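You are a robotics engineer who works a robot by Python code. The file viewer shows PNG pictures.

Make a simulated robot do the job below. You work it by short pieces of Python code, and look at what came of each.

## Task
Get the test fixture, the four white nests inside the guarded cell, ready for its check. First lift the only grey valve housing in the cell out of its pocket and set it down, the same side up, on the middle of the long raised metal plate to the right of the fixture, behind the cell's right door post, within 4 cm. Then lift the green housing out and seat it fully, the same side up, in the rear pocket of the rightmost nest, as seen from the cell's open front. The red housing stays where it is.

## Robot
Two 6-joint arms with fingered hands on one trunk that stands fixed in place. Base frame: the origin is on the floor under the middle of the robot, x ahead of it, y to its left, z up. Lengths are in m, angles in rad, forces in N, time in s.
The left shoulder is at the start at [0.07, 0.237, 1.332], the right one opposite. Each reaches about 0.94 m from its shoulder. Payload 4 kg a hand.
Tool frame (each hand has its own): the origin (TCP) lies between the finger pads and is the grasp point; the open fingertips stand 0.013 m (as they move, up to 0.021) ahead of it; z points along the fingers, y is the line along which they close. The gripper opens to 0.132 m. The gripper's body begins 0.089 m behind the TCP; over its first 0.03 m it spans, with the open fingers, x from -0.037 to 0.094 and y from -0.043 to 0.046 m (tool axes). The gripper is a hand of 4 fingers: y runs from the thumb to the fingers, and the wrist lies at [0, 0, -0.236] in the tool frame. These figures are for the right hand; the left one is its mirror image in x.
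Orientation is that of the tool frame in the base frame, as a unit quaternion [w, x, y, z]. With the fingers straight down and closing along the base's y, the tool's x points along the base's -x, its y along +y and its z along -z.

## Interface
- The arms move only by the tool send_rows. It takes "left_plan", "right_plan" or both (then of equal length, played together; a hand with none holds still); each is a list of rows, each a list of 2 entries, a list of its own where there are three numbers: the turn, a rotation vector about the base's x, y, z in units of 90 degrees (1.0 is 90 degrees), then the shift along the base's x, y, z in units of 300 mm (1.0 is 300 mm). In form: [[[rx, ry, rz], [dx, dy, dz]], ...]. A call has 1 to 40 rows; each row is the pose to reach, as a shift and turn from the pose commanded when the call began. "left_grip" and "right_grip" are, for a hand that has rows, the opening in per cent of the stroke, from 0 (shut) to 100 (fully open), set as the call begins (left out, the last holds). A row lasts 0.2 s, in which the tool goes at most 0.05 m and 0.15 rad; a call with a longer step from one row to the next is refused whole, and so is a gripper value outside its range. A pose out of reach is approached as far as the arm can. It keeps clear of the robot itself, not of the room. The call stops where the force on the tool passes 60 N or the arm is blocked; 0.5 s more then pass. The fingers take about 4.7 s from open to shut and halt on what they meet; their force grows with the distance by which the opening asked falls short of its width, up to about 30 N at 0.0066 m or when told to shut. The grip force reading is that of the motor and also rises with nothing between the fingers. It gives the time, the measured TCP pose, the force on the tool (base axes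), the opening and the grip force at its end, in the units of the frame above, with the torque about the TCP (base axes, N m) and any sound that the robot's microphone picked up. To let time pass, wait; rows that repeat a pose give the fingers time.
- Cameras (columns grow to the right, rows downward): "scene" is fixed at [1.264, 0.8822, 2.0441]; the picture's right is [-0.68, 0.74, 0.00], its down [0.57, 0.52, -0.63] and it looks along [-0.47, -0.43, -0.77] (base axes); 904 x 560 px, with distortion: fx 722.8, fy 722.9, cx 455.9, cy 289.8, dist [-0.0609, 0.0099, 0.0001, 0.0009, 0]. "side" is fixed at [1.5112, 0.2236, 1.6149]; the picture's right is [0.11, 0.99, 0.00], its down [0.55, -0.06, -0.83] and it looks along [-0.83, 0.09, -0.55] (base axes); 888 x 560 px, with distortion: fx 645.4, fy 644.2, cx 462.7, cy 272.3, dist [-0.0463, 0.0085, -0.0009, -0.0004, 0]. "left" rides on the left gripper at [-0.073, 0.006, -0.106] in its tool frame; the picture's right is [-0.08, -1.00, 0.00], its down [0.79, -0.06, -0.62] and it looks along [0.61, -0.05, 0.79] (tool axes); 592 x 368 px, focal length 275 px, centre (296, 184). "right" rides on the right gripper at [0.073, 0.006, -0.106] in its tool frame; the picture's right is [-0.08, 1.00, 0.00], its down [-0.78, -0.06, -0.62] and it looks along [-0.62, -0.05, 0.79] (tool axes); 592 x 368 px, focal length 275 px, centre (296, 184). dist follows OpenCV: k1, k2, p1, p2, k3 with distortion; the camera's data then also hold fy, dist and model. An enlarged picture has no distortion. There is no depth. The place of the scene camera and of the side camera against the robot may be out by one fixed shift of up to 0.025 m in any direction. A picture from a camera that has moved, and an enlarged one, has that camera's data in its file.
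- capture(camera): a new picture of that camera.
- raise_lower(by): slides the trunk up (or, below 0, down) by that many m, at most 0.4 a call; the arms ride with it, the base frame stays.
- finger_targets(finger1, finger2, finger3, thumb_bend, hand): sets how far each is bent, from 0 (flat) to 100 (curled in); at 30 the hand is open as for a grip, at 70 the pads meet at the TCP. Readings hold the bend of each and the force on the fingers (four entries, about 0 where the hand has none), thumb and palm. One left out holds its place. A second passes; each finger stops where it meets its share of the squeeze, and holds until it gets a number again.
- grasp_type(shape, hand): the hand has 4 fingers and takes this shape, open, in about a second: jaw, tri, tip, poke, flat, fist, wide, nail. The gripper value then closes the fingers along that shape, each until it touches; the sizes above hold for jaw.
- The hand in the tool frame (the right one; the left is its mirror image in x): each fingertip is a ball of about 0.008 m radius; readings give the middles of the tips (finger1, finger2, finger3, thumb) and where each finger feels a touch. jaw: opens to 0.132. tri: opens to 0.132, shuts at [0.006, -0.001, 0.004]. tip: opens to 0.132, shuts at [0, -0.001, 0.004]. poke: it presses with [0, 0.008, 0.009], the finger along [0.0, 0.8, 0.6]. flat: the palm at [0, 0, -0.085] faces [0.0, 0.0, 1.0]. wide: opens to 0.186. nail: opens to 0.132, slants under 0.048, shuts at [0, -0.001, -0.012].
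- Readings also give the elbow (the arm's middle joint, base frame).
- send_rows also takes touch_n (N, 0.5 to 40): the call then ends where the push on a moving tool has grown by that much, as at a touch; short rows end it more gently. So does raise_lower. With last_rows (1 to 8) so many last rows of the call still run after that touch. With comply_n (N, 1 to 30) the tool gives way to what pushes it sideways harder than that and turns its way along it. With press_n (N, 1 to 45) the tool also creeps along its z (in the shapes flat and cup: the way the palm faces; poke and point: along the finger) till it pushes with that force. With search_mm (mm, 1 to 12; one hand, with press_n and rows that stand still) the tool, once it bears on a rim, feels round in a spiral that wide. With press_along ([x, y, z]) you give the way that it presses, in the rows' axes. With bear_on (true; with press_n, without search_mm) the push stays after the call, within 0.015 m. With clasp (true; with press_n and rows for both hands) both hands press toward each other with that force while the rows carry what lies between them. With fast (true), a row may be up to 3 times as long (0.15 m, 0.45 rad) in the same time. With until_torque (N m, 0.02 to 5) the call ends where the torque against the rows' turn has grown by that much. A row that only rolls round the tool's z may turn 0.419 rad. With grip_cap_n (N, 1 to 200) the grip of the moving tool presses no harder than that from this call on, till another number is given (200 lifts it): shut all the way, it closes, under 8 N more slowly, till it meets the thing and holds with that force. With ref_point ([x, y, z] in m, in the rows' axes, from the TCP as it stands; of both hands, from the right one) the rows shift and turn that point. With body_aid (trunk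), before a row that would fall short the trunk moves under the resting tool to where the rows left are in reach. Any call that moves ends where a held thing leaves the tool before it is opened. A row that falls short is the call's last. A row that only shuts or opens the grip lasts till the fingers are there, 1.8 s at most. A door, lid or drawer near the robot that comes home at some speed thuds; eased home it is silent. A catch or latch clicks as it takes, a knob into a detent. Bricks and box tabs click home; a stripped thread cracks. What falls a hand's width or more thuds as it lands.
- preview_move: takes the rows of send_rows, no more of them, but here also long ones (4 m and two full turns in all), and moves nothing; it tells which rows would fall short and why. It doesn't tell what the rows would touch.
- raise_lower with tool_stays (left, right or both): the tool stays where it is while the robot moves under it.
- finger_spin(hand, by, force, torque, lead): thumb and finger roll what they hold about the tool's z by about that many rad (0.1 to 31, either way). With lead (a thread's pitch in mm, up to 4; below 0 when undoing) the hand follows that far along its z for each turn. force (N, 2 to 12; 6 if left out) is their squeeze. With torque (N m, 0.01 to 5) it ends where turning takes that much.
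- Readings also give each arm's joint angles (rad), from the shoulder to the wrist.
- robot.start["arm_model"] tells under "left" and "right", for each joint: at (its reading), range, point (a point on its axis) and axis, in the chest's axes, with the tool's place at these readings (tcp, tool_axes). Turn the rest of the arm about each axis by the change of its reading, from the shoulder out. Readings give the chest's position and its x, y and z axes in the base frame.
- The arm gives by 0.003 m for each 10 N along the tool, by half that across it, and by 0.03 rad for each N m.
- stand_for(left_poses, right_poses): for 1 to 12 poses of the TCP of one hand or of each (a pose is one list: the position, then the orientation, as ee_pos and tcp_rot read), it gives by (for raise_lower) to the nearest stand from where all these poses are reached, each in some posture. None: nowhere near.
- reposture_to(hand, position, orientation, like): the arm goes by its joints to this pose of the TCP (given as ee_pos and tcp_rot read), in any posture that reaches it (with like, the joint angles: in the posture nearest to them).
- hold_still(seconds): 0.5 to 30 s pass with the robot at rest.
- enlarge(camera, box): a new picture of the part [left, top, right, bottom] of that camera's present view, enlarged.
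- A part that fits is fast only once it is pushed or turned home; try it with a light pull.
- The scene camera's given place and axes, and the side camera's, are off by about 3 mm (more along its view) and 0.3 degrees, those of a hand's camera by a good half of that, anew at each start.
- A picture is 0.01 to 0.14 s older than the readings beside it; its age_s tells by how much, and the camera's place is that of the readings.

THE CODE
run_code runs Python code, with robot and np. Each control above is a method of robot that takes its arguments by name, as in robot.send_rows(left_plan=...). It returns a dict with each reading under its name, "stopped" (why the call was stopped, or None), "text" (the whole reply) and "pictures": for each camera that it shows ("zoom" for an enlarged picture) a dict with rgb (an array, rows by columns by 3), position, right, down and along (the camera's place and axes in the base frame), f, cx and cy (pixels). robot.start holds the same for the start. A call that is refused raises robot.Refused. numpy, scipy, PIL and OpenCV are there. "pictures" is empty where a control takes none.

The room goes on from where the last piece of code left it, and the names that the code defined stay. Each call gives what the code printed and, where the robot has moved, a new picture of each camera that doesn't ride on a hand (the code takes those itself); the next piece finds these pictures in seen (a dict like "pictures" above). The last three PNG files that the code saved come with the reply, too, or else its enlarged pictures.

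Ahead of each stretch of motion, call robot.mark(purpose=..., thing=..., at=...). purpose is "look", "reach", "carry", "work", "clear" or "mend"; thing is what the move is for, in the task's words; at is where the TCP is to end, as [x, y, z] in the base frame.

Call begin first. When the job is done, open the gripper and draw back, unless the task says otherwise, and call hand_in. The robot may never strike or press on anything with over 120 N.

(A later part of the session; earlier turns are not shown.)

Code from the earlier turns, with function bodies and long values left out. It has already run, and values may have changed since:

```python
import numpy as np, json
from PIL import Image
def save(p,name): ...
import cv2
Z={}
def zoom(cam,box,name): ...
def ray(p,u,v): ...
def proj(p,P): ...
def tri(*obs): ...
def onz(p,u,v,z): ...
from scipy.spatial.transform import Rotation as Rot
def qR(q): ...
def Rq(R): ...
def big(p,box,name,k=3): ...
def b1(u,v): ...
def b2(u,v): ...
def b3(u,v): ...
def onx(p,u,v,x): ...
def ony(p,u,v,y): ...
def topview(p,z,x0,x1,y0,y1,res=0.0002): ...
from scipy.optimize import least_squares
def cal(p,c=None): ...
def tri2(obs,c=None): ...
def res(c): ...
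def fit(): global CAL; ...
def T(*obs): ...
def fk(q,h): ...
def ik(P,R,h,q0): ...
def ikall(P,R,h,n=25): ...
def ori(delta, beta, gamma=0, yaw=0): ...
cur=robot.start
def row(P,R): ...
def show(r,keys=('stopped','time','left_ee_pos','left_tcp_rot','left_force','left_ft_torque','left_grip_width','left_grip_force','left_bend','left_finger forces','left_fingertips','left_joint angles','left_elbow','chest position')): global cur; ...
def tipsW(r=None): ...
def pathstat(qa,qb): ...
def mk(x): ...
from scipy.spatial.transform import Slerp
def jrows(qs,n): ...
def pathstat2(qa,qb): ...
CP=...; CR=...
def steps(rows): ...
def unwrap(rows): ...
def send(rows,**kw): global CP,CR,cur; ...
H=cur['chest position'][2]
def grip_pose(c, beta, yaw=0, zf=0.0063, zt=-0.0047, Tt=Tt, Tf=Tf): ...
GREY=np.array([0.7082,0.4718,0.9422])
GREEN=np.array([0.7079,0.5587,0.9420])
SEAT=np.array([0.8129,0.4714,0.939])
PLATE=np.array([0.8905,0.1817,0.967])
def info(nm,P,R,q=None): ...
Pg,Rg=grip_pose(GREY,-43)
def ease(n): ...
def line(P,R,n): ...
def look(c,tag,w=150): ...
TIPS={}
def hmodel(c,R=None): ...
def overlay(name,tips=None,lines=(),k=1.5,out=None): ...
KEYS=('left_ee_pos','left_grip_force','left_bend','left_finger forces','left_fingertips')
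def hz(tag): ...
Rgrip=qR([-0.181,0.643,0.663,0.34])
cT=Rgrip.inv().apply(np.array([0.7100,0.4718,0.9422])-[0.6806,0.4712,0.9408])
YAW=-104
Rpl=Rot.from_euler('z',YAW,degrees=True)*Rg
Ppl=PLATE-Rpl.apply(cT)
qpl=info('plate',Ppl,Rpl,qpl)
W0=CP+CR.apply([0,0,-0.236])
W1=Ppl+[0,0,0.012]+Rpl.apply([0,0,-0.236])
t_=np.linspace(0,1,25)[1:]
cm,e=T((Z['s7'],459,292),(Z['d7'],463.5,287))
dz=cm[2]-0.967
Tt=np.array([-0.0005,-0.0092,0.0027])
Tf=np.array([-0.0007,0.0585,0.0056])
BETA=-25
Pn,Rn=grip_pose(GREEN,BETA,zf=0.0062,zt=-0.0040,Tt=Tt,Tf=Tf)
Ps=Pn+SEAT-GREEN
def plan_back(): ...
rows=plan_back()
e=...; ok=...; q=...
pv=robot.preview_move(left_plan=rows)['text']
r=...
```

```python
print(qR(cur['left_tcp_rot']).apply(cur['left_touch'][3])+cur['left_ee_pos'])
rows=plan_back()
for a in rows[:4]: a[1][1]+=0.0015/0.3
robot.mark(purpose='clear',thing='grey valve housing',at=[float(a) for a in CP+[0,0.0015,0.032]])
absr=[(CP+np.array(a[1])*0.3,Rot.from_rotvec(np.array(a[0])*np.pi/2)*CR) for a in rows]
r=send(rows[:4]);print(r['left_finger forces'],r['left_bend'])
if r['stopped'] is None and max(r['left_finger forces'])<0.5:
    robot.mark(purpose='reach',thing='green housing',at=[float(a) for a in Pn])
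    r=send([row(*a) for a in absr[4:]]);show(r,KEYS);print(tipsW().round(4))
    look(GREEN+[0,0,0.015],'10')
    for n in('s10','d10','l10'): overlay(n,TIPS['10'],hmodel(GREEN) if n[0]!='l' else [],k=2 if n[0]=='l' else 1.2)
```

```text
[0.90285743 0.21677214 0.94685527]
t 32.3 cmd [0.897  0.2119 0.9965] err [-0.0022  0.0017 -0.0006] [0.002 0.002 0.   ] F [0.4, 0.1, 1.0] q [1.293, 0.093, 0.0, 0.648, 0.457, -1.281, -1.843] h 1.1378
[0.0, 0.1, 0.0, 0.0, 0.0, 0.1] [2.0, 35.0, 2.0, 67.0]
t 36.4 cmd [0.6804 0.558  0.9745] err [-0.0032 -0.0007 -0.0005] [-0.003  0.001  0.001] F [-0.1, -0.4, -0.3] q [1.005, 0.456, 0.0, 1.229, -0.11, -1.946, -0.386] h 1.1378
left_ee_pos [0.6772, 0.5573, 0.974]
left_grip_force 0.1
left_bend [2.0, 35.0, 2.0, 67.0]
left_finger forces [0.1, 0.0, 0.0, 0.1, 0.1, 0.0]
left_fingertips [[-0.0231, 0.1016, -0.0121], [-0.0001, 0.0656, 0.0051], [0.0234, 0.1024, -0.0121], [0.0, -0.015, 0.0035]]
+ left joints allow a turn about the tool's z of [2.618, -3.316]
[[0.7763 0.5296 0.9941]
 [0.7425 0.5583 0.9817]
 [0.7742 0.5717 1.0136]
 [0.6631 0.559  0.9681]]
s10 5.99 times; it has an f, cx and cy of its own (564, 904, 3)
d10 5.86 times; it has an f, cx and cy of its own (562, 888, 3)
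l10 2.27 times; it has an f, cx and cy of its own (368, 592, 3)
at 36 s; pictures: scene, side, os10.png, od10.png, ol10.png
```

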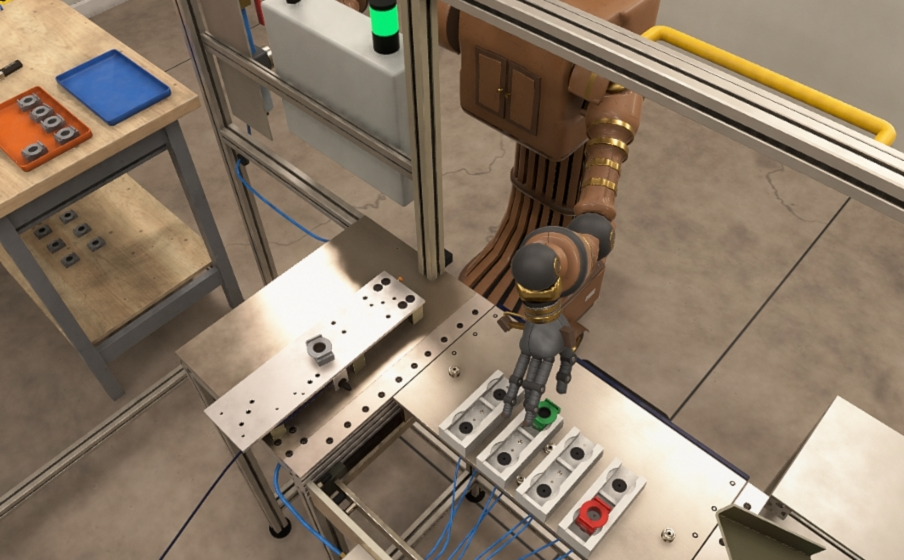

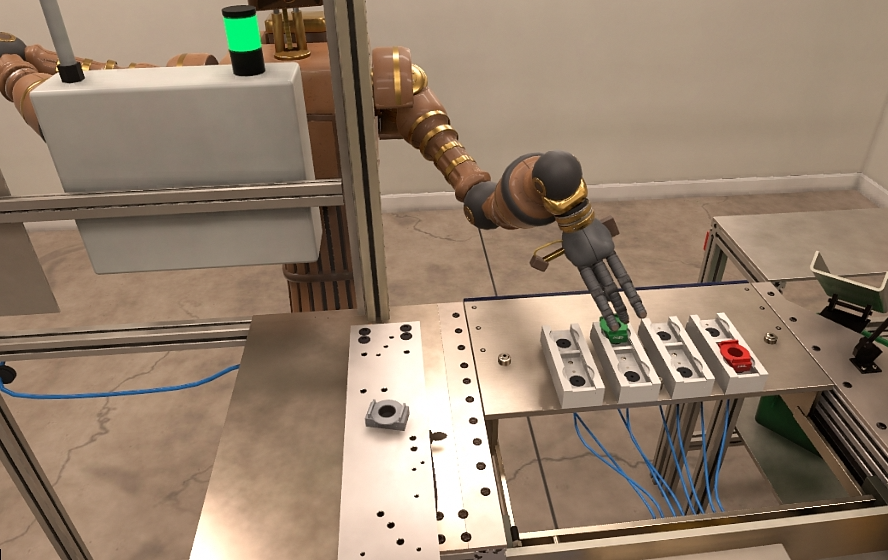

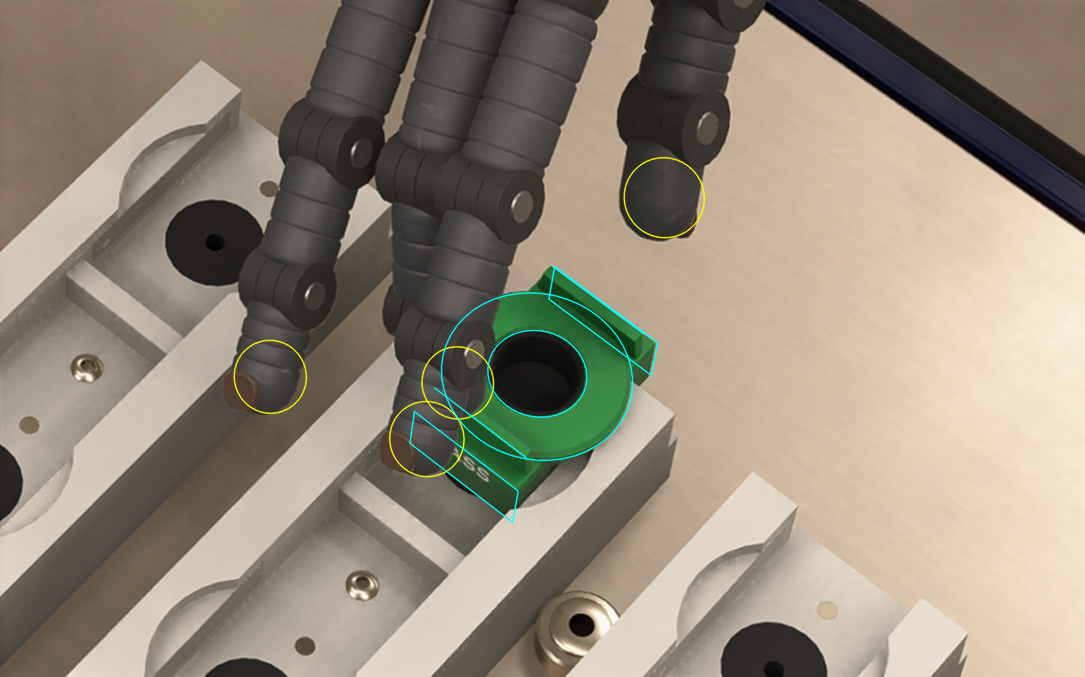

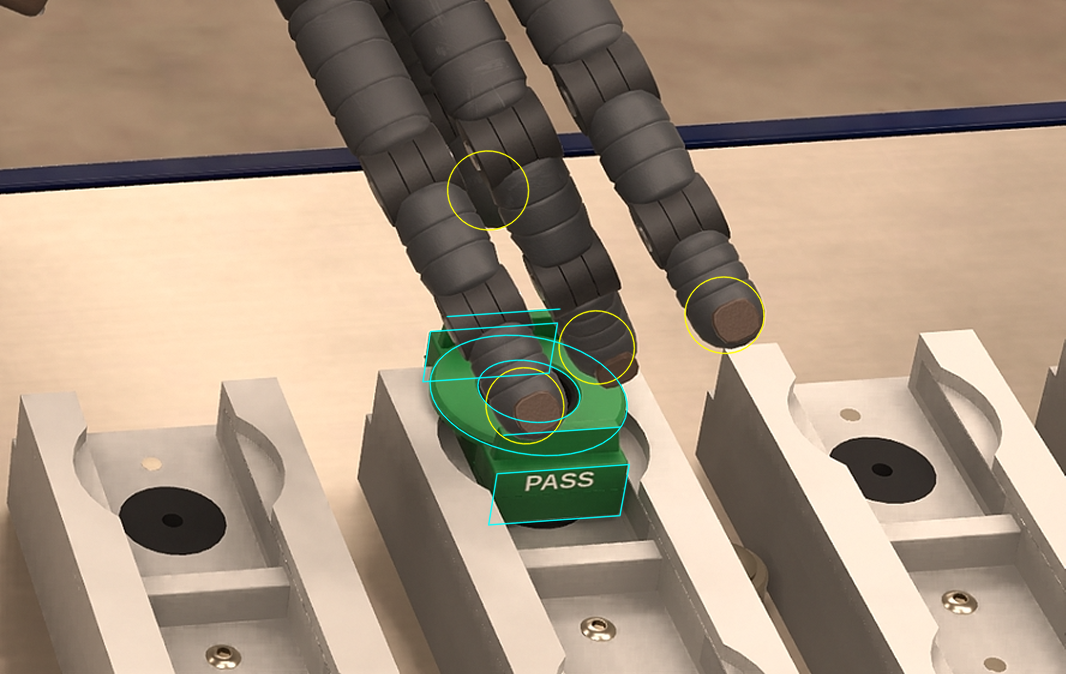

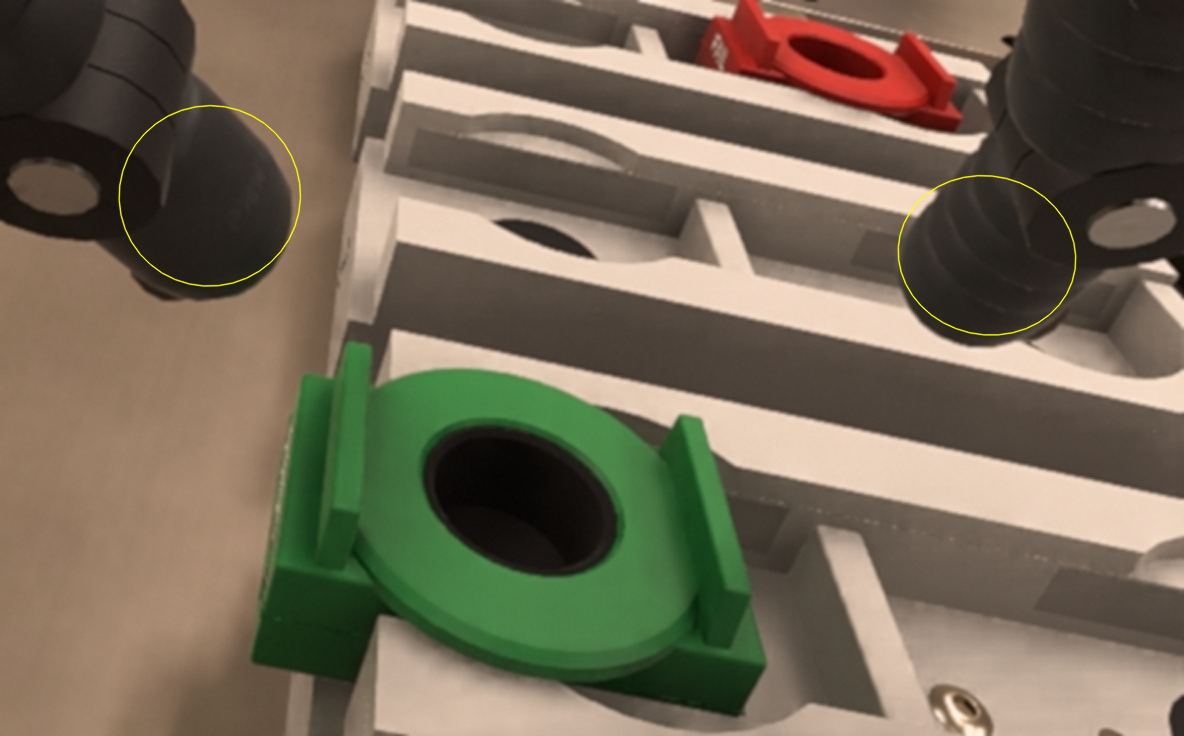

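```python
def lo(name,U,V,k=2):
    h,w=Z[name]['rgb'].shape[:2];return (Z[name],(round(w*k)-1-U+0.5)/k-0.5,(round(h*k)-1-V+0.5)/k-0.5)
G=np.array([0.7081,0.5586,0.9422])
HO=[(G+[-0.0226,-0.0139,0.006],lo('l10',333,511)),(G+[-0.0226,0.0139,0.006],lo('l10',351,343)),(G+[0.0226,-0.0139,0.006],lo('l10',749,595)),(G+[0.0226,0.0139,0.006],lo('l10',699,419)),
(G+[-0.027,-0.0157,-0.0017],lo('l10',274,566)),(G+[0.027,-0.0157,-0.0017],lo('l10',765,664)),(np.array([0.7981,0.7293,0.9425]),lo('l10',836,56)),(np.array([0.7709,0.5581,0.9241]),lo('l10',961,706)),(np.array([0.6926,0.6122,0.9385]),lo('l10',399,198)),(np.array([0.6926,0.5893,0.9385]),lo('l10',393,330)),
(G,lo('l1',460,273)),(np.array([0.7981,0.7293,0.9425]),lo('l1',708,184)),(GREY+[0.0226,-0.0139,0.006],lo('l1',767,606)),(GREY+[0.0226,0.0139,0.006],lo('l1',699,471)),(GREY+[-0.0226,-0.0139,0.006],lo('l1',304,488)),
(GREY+[0.0226,-0.0139,0.006],lo('l2',830,452)),(GREY+[0.0226,0.0139,0.006],lo('l2',746,372)),(GREY+[-0.0226,-0.0139,0.006],lo('l2',357,313)),(G,lo('l2',477,252))]
def hcal(p,c):
    q=dict(p);M=np.array([p['right'],p['down'],p['along']]).T
    q['position']=p['position']+M@c[:3];M2=M@Rot.from_rotvec(c[3:6]).as_matrix()
    q['right'],q['down'],q['along']=M2.T;return q
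so=least_squares(lambda c:np.concatenate([proj(hcal(p,c),X)[0]-[u,v] for X,(p,u,v) in HO]+[c[:3]/0.003,c[3:]/0.005]),np.zeros(6),x_scale=0.003)
HC=so.x;print(HC.round(4),so.fun.round(1))
cal0=cal
def cal(p,c=None):
    if p['position'][2]<1.55: return hcal(p,HC)
    return cal0(p,c)
overlay('l10',TIPS['10'],hmodel(G),k=2);overlay('l4',TIPS['4'],hmodel(GREY+[0.002,0,0]),k=2)
```

```text
[-0.0039  0.0048  0.0015  0.0128  0.0034 -0.0122] [  1.3   2.7   1.5   2.7  -0.7  -1.3  -1.2   0.7   1.2   2.   -0.7  -2.3
  -2.5   1.1  -0.4  -1.5   1.9 -19.3   1.5   1.1  -0.2   1.7   1.2   4.3
  -1.1  -1.5   0.8   0.2  -3.5   2.7   0.7   1.7   3.3   2.9  -2.   -1.1
   0.2   2.9  -1.3   1.6   0.5   2.6   0.7  -2.4]
at 36 s; pictures: ol10.png, ol4.png
```

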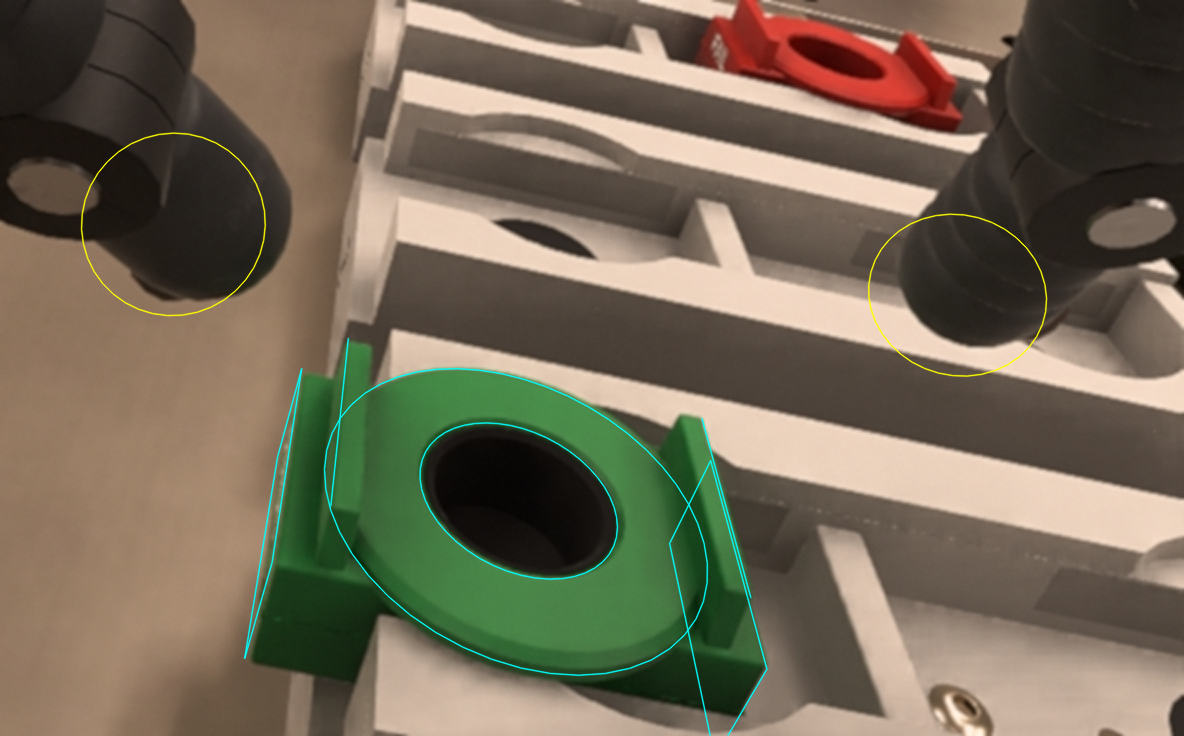

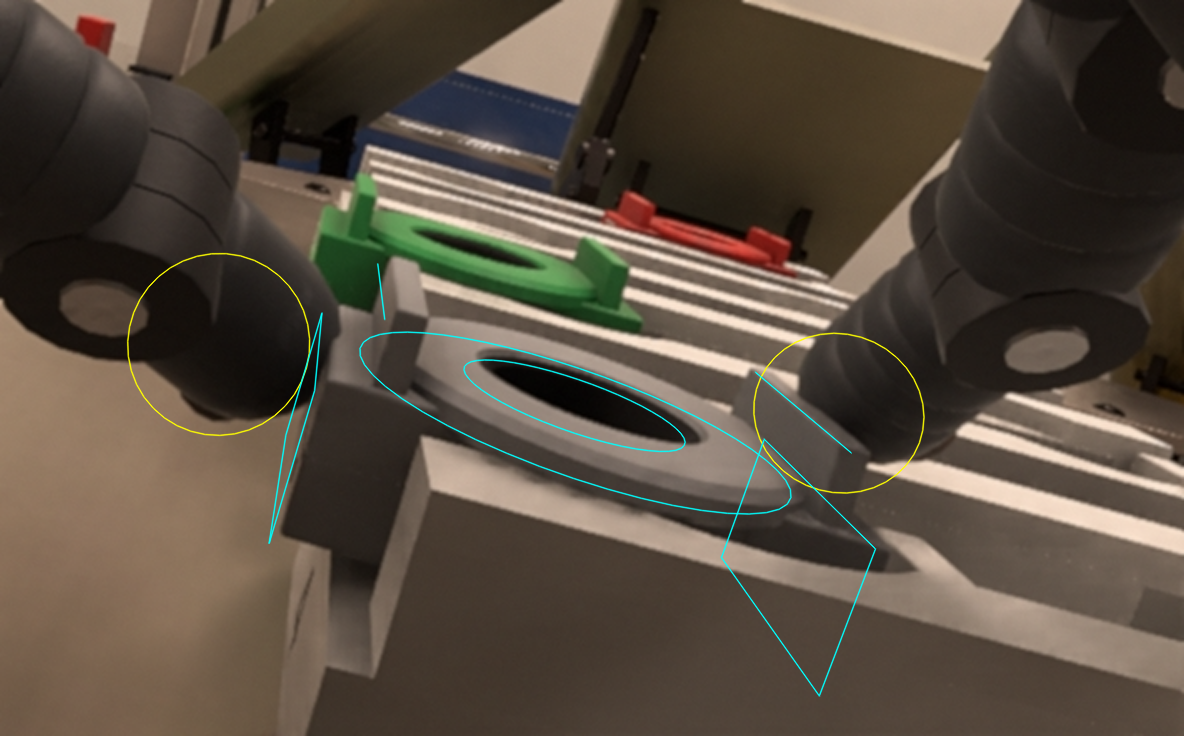

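```python
HO2=[h for i,h in enumerate(HO) if i!=8]
TO=[(TIPS['10'][3],lo('l10',202,209)),(TIPS['10'][1],lo('l10',987,267)),(TIPS['1'][3],lo('l1',203,173)),(TIPS['1'][1],lo('l1',1008,229))]
so=least_squares(lambda c:np.concatenate([proj(hcal(p,c),X+c[6:])[0]-[u,v] for X,(p,u,v) in HO2]+[0.5*(proj(hcal(p,c),X)[0]-[u,v]) for X,(p,u,v) in TO]+[c[:3]/0.002,c[3:6]/0.004,c[6:]/0.003]),np.zeros(9),x_scale=0.003)
HC=so.x[:6];OFF=so.x[6:];print(HC.round(4),OFF.round(4),so.fun.round(1))
overlay('l10',TIPS['10'],hmodel(G+OFF),k=2);overlay('l4',TIPS['4'],hmodel(GREY+OFF+[0.003,0,0.0005]),k=2)
```

```text
[-0.0017  0.0019  0.0012  0.0046  0.0043 -0.0045] [-0.002  -0.0005 -0.0029] [ 0.9  2.   1.5  1.  -0.6 -0.4 -0.8  0.4  0.3  1.1 -1.  -1.4 -1.2 -0.8
 -1.2 -0.7  1.4 -0.8 -0.3 -1.2  0.9  1.5 -1.8 -2.1  0.3 -1.1 -3.3  0.7
  1.6  2.1  4.1  2.2 -0.5 -2.5  0.8  0.2  1.2  0.5  2.1 -1.  -2.7  1.4
 -0.9 -0.2 -0.9  0.9  0.6  1.2  1.1 -1.1 -0.7 -0.2 -1. ]
at 36 s; pictures: ol10.png, ol4.png
```

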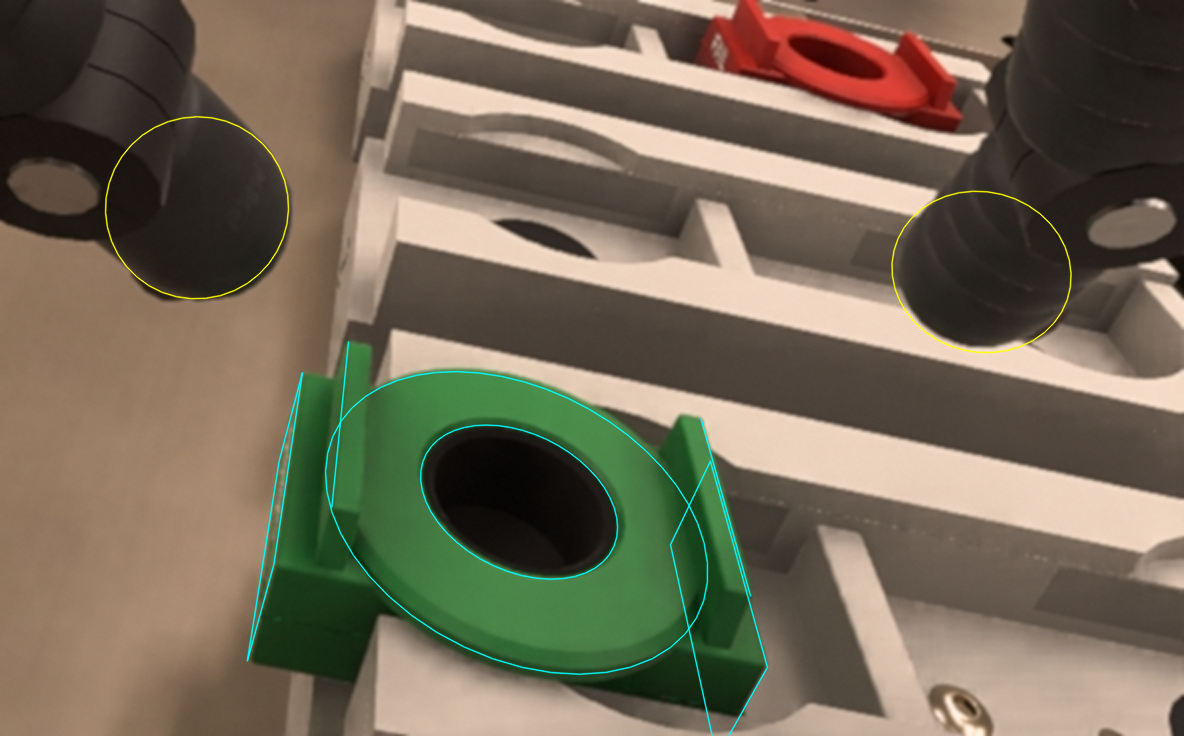

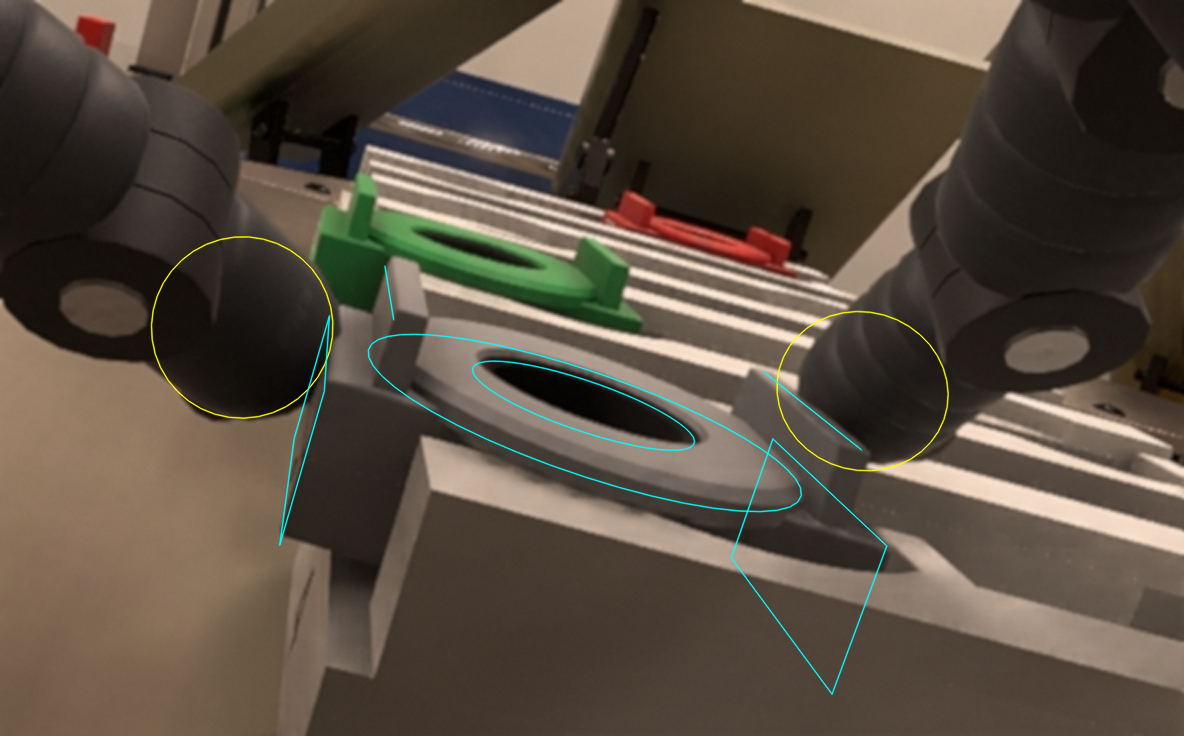

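```python
Gt=G+OFF;St=SEAT+OFF
Pn=np.array([Gt[0]-0.0362,Gt[1],Gt[2]-0.003])-Rn.apply(Tt)
print(Pn,Pn+Rn.apply(Tf))
CP=np.array(cur['left_ee_pos'])+[0.0005,0,-0.0002]
rows=line(Pn,Rn,6);rows+=[rows[-1]]
r=send(rows,touch_n=5,grip_cap_n=14);print(tipsW().round(4),r['left_finger forces'])
R=qR(r['left_tcp_rot']);print('at grip',(R.apply([Tf,Tt])+r['left_ee_pos']-Gt).round(4))
hz('11');overlay('h11',tipsW(),hmodel(Gt),k=2)
Image.open('oh11.png').rotate(180).save('oh11.png')
```

```text
[0.67846877 0.55728228 0.9406799 ] [0.73695887 0.55795429 0.94638577]
t 38.1 cmd [0.6785 0.5573 0.9407] err [0.0024 0.0017 0.0012] [-0.003  0.001  0.001] F [0.0, -0.2, -0.1] q [0.953, 0.456, 0.0, 1.22, -0.093, -1.892, -0.36] h 1.1378
[[0.78   0.5313 0.962 ]
 [0.7462 0.56   0.9496]
 [0.7779 0.5734 0.9815]
 [0.6668 0.5607 0.936 ]] [0.0, 0.1, 0.1, 0.1, 0.0, 0.1]
at grip [[ 0.0333  0.0016  0.0082]
 [-0.0338  0.0017 -0.0018]]
h11 2.27 times; it has an f, cx and cy of its own (368, 592, 3)
at 38 s; pictures: scene, side, h11.png, oh11.png
```

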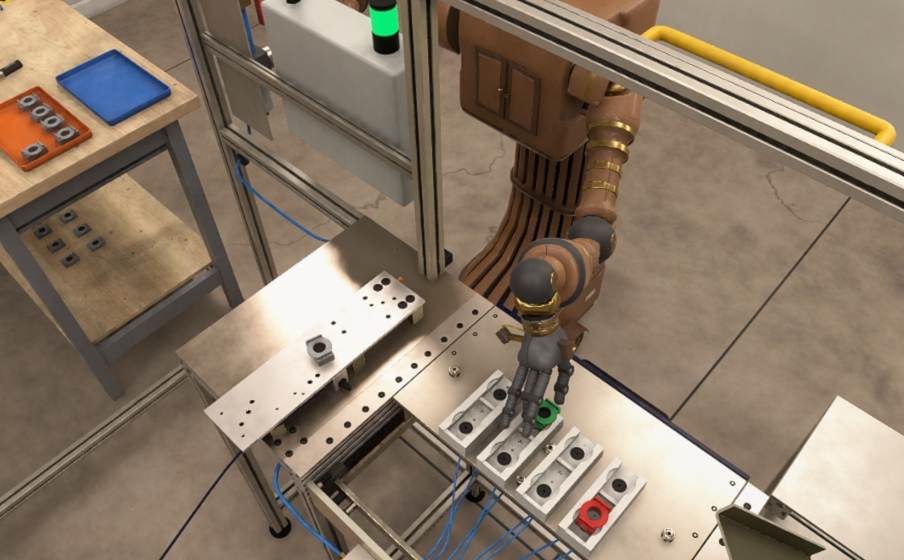

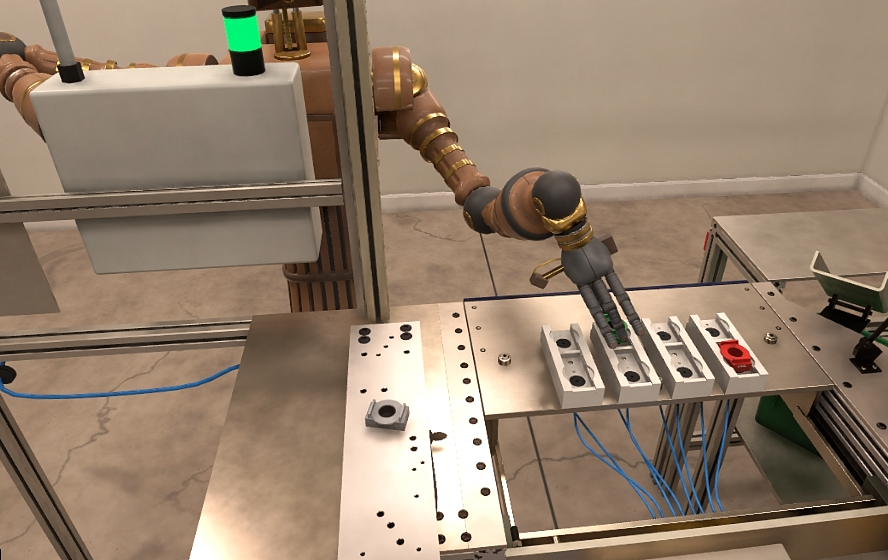

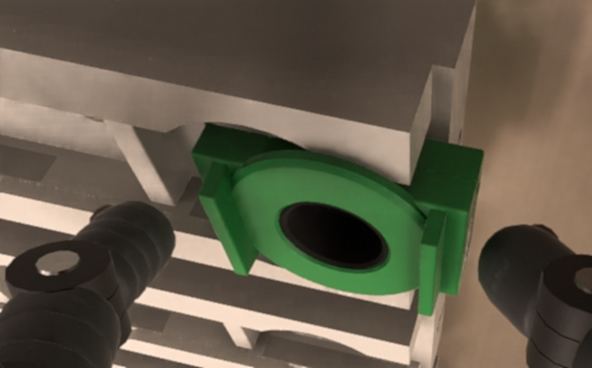

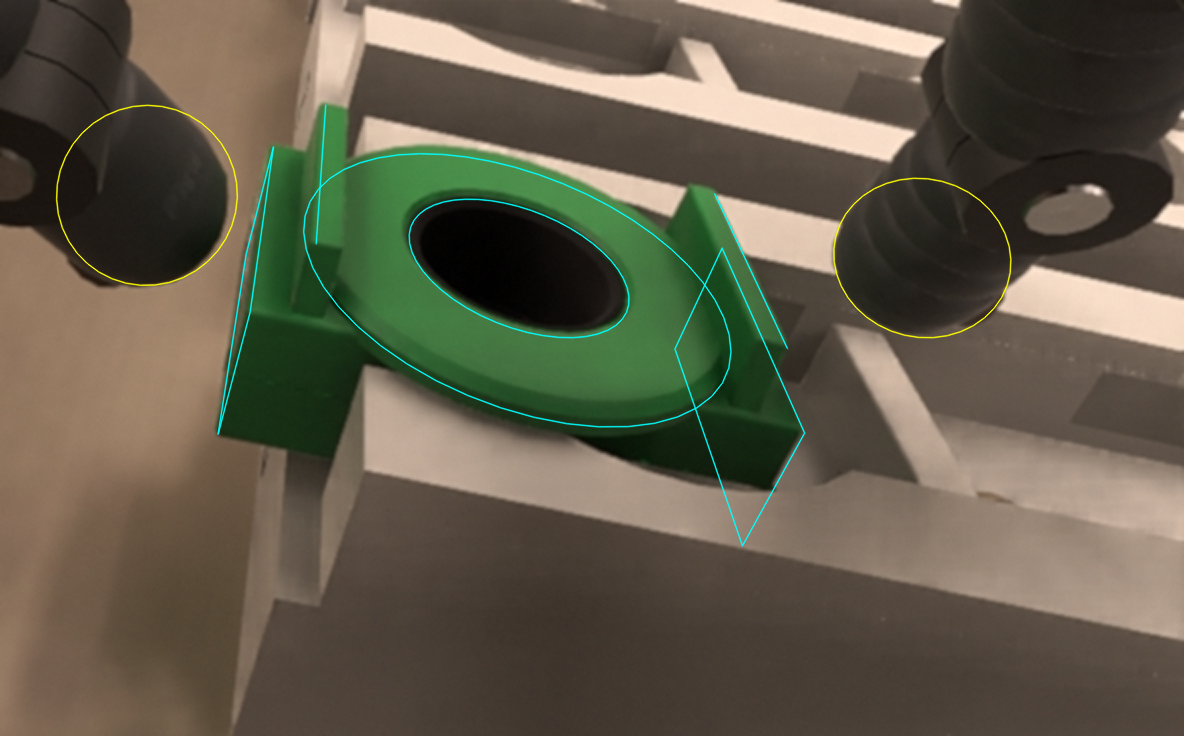

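```python
rows=line(CP+[-0.0012,-0.0014,-0.0013],Rn,2)
r=send(rows);R=qR(r['left_tcp_rot']);g=R.apply([Tf,Tt])+r['left_ee_pos']-Gt;print('at grip',g.round(4))
tb=float(np.clip(70.3+(-0.0362-g[1,0])/0.0017,68.5,71.5));print(tb)
r=robot.finger_targets(finger2=47,thumb_bend=round(tb,1),hand='left');show(r,KEYS);print(tipsW().round(4))
def hov(tag,lines=(),tips=True):
    hz(tag);overlay('h'+tag,tipsW() if tips else None,lines,k=2);Image.open('oh'+tag+'.png').rotate(180).save('oh'+tag+'.png')
look(GREEN,'12');hov('12',hmodel(Gt));overlay('s12',None,hmodel(G),k=1);overlay('d12',None,hmodel(G),k=1)
```

```text
t 38.8 cmd [0.6773 0.5559 0.9394] err [0.0014 0.0012 0.0006] [-0.     0.001 -0.003] F [-0.2, 0.1, 0.3] q [0.946, 0.454, 0.0, 1.227, -0.091, -1.895, -0.356] h 1.1378
at grip [[ 0.0311 -0.0006  0.0063]
 [-0.036  -0.0002 -0.0037]]
70.16357800677363
left_ee_pos [0.6787, 0.557, 0.9403]
left_grip_force 2.7
left_bend [2.0, 42.0, 2.0, 70.0]
left_finger forces [0.1, 2.7, 0.0, 0.1, 2.8, 0.1]
left_fingertips [[-0.0231, 0.1016, -0.0121], [0.0006, 0.0554, 0.0058], [0.0234, 0.1024, -0.0121], [-0.0006, -0.0101, 0.0037]]
+ left_mean force [-0.06, 0.13, 0.17]
+ left_touch [None, [-0.0013, 0.049, 0.0068], None, [-0.001, -0.0022, 0.0054]]
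+ right_mean force [0.01, 0.06, -0.02]
[[0.7777 0.5288 0.9604]
 [0.7341 0.5588 0.9458]
 [0.7757 0.5709 0.98  ]
 [0.6695 0.5582 0.9349]]
s12 5.99 times; it has an f, cx and cy of its own (564, 904, 3)
d12 5.86 times; it has an f, cx and cy of its own (562, 888, 3)
l12 2.27 times; it has an f, cx and cy of its own (368, 592, 3)
h12 2.27 times; it has an f, cx and cy of its own (368, 592, 3)
at 40 s; pictures: scene, side, oh12.png, os12.png, od12.png
```

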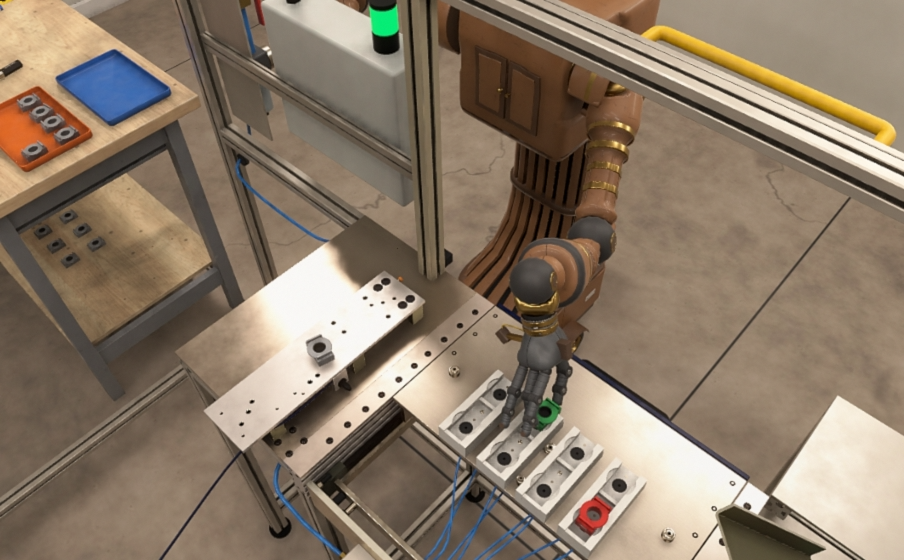

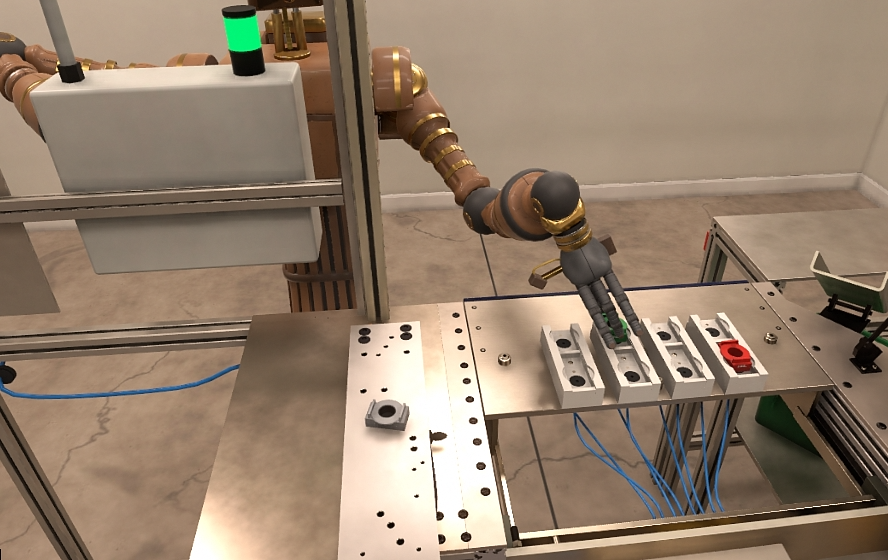

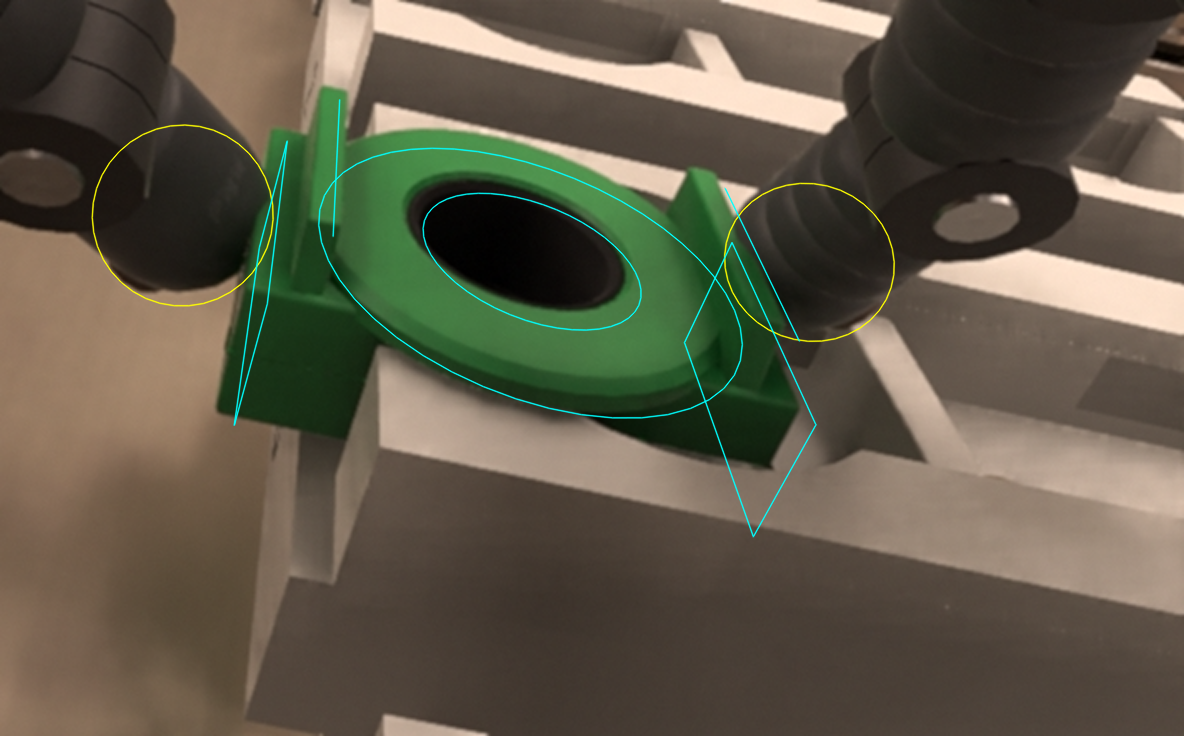

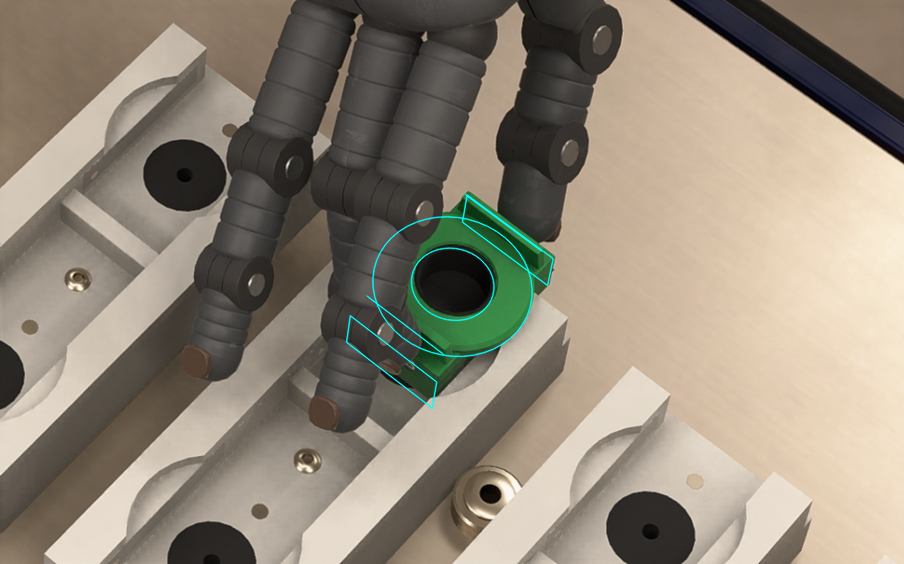

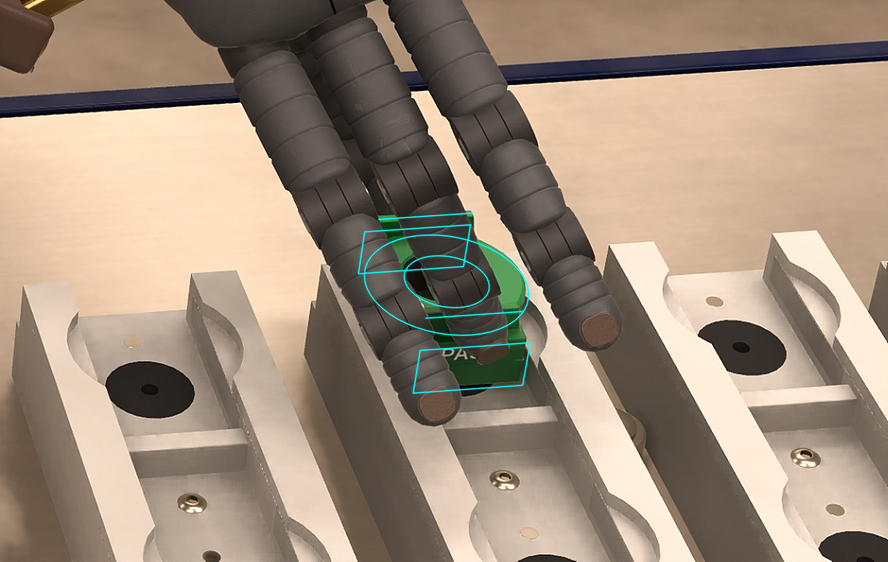

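```python
Pgr=np.array(cur['left_ee_pos']);Rgr=qR(cur['left_tcp_rot'])
cT=Rgr.inv().apply(Gt+[-0.001,0,0.0003]-Pgr)
Ps=St-Rn.apply(cT);info('seat',Ps,Rn)
robot.mark(purpose='carry',thing='green housing',at=[float(a) for a in Ps])
CP=CP+[0.0008,0.0005,0.0003]
A=CP.copy();B=Ps+[0,0,0.023]
rows=[row(A+[0,0,dz],Rn) for dz in(0.002,0.007,0.014,0.022,0.029)]
for t,z in zip((0.03,0.1,0.22,0.36,0.5,0.64,0.77,0.88,0.95,0.99,1,1),(0.035,0.039,0.042,0.043,0.043,0.042,0.040,0.037,0.033,0.028,0.023,B[2]-A[2])):
    P=A+(B-A)*t;P[2]=A[2]+z;rows.append(row(P,Rn))
print(steps(rows));pv=robot.preview_move(left_plan=rows+[row(Ps+[0.004,0,-0.002],Rn)])['text'];print(pv)
if pv.startswith('every'):
    r=send(rows);show(r,KEYS)
    c=np.array(r['left_ee_pos'])+qR(r['left_tcp_rot']).apply(cT);print(c,c-St)
    look(c-OFF,'13');hov('13',hmodel(c));overlay('s13',None,hmodel(c-OFF),k=1.5);overlay('d13',None,hmodel(c-OFF),k=1.5)
```

```text
seat [0.7845 0.4697 0.9368] wrist [0.742 0.37  1.147] d 0.6849 y@post 0.336 [ 1.27  0.21  0.    0.63 -0.33 -1.63 -0.23] 0.0 cam [0.776 0.351 1.002] f1 [0.884 0.442 0.957]
(np.float64(0.0192), np.float64(0.0), np.float64(0.0))
every row is in reach
left fingertips at the last pose, as now bent (base frame): [[0.889, 0.443, 0.956], [0.844, 0.472, 0.94], [0.886, 0.484, 0.975], [0.78, 0.472, 0.93]]
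t 43.7 cmd [0.7845 0.4697 0.9598] err [0.0008 0.0011 0.0014] [-0.     0.001 -0.003] F [-0.2, 0.7, -0.7] q [1.332, 0.204, 0.0, 0.581, -0.342, -1.639, -0.243] h 1.1378
left_ee_pos [0.7853, 0.4708, 0.9612]
left_grip_force 3.1
left_bend [2.0, 41.0, 2.0, 70.0]
left_finger forces [0.1, 2.9, 0.0, 0.0, 2.6, 0.0]
left_fingertips [[-0.0231, 0.1016, -0.0121], [0.0006, 0.0554, 0.0058], [0.0234, 0.1024, -0.0121], [0.0003, -0.0098, 0.003]]
+ left_touch [None, [0.0002, 0.0496, 0.0064], None, [-0.0004, -0.0011, 0.0049]]
+ left joints allow a turn about the tool's z of [2.618, -3.142]
[0.81174481 0.47193555 0.96054469] [0.0008 0.001  0.0244]
s13 6.00 times; it has an f, cx and cy of its own (564, 904, 3)
d13 5.85 times; it has an f, cx and cy of its own (562, 888, 3)
l13 2.27 times; it has an f, cx and cy of its own (368, 592, 3)
h13 2.27 times; it has an f, cx and cy of its own (368, 592, 3)
at 44 s; pictures: scene, side, oh13.png, os13.png, od13.png
```

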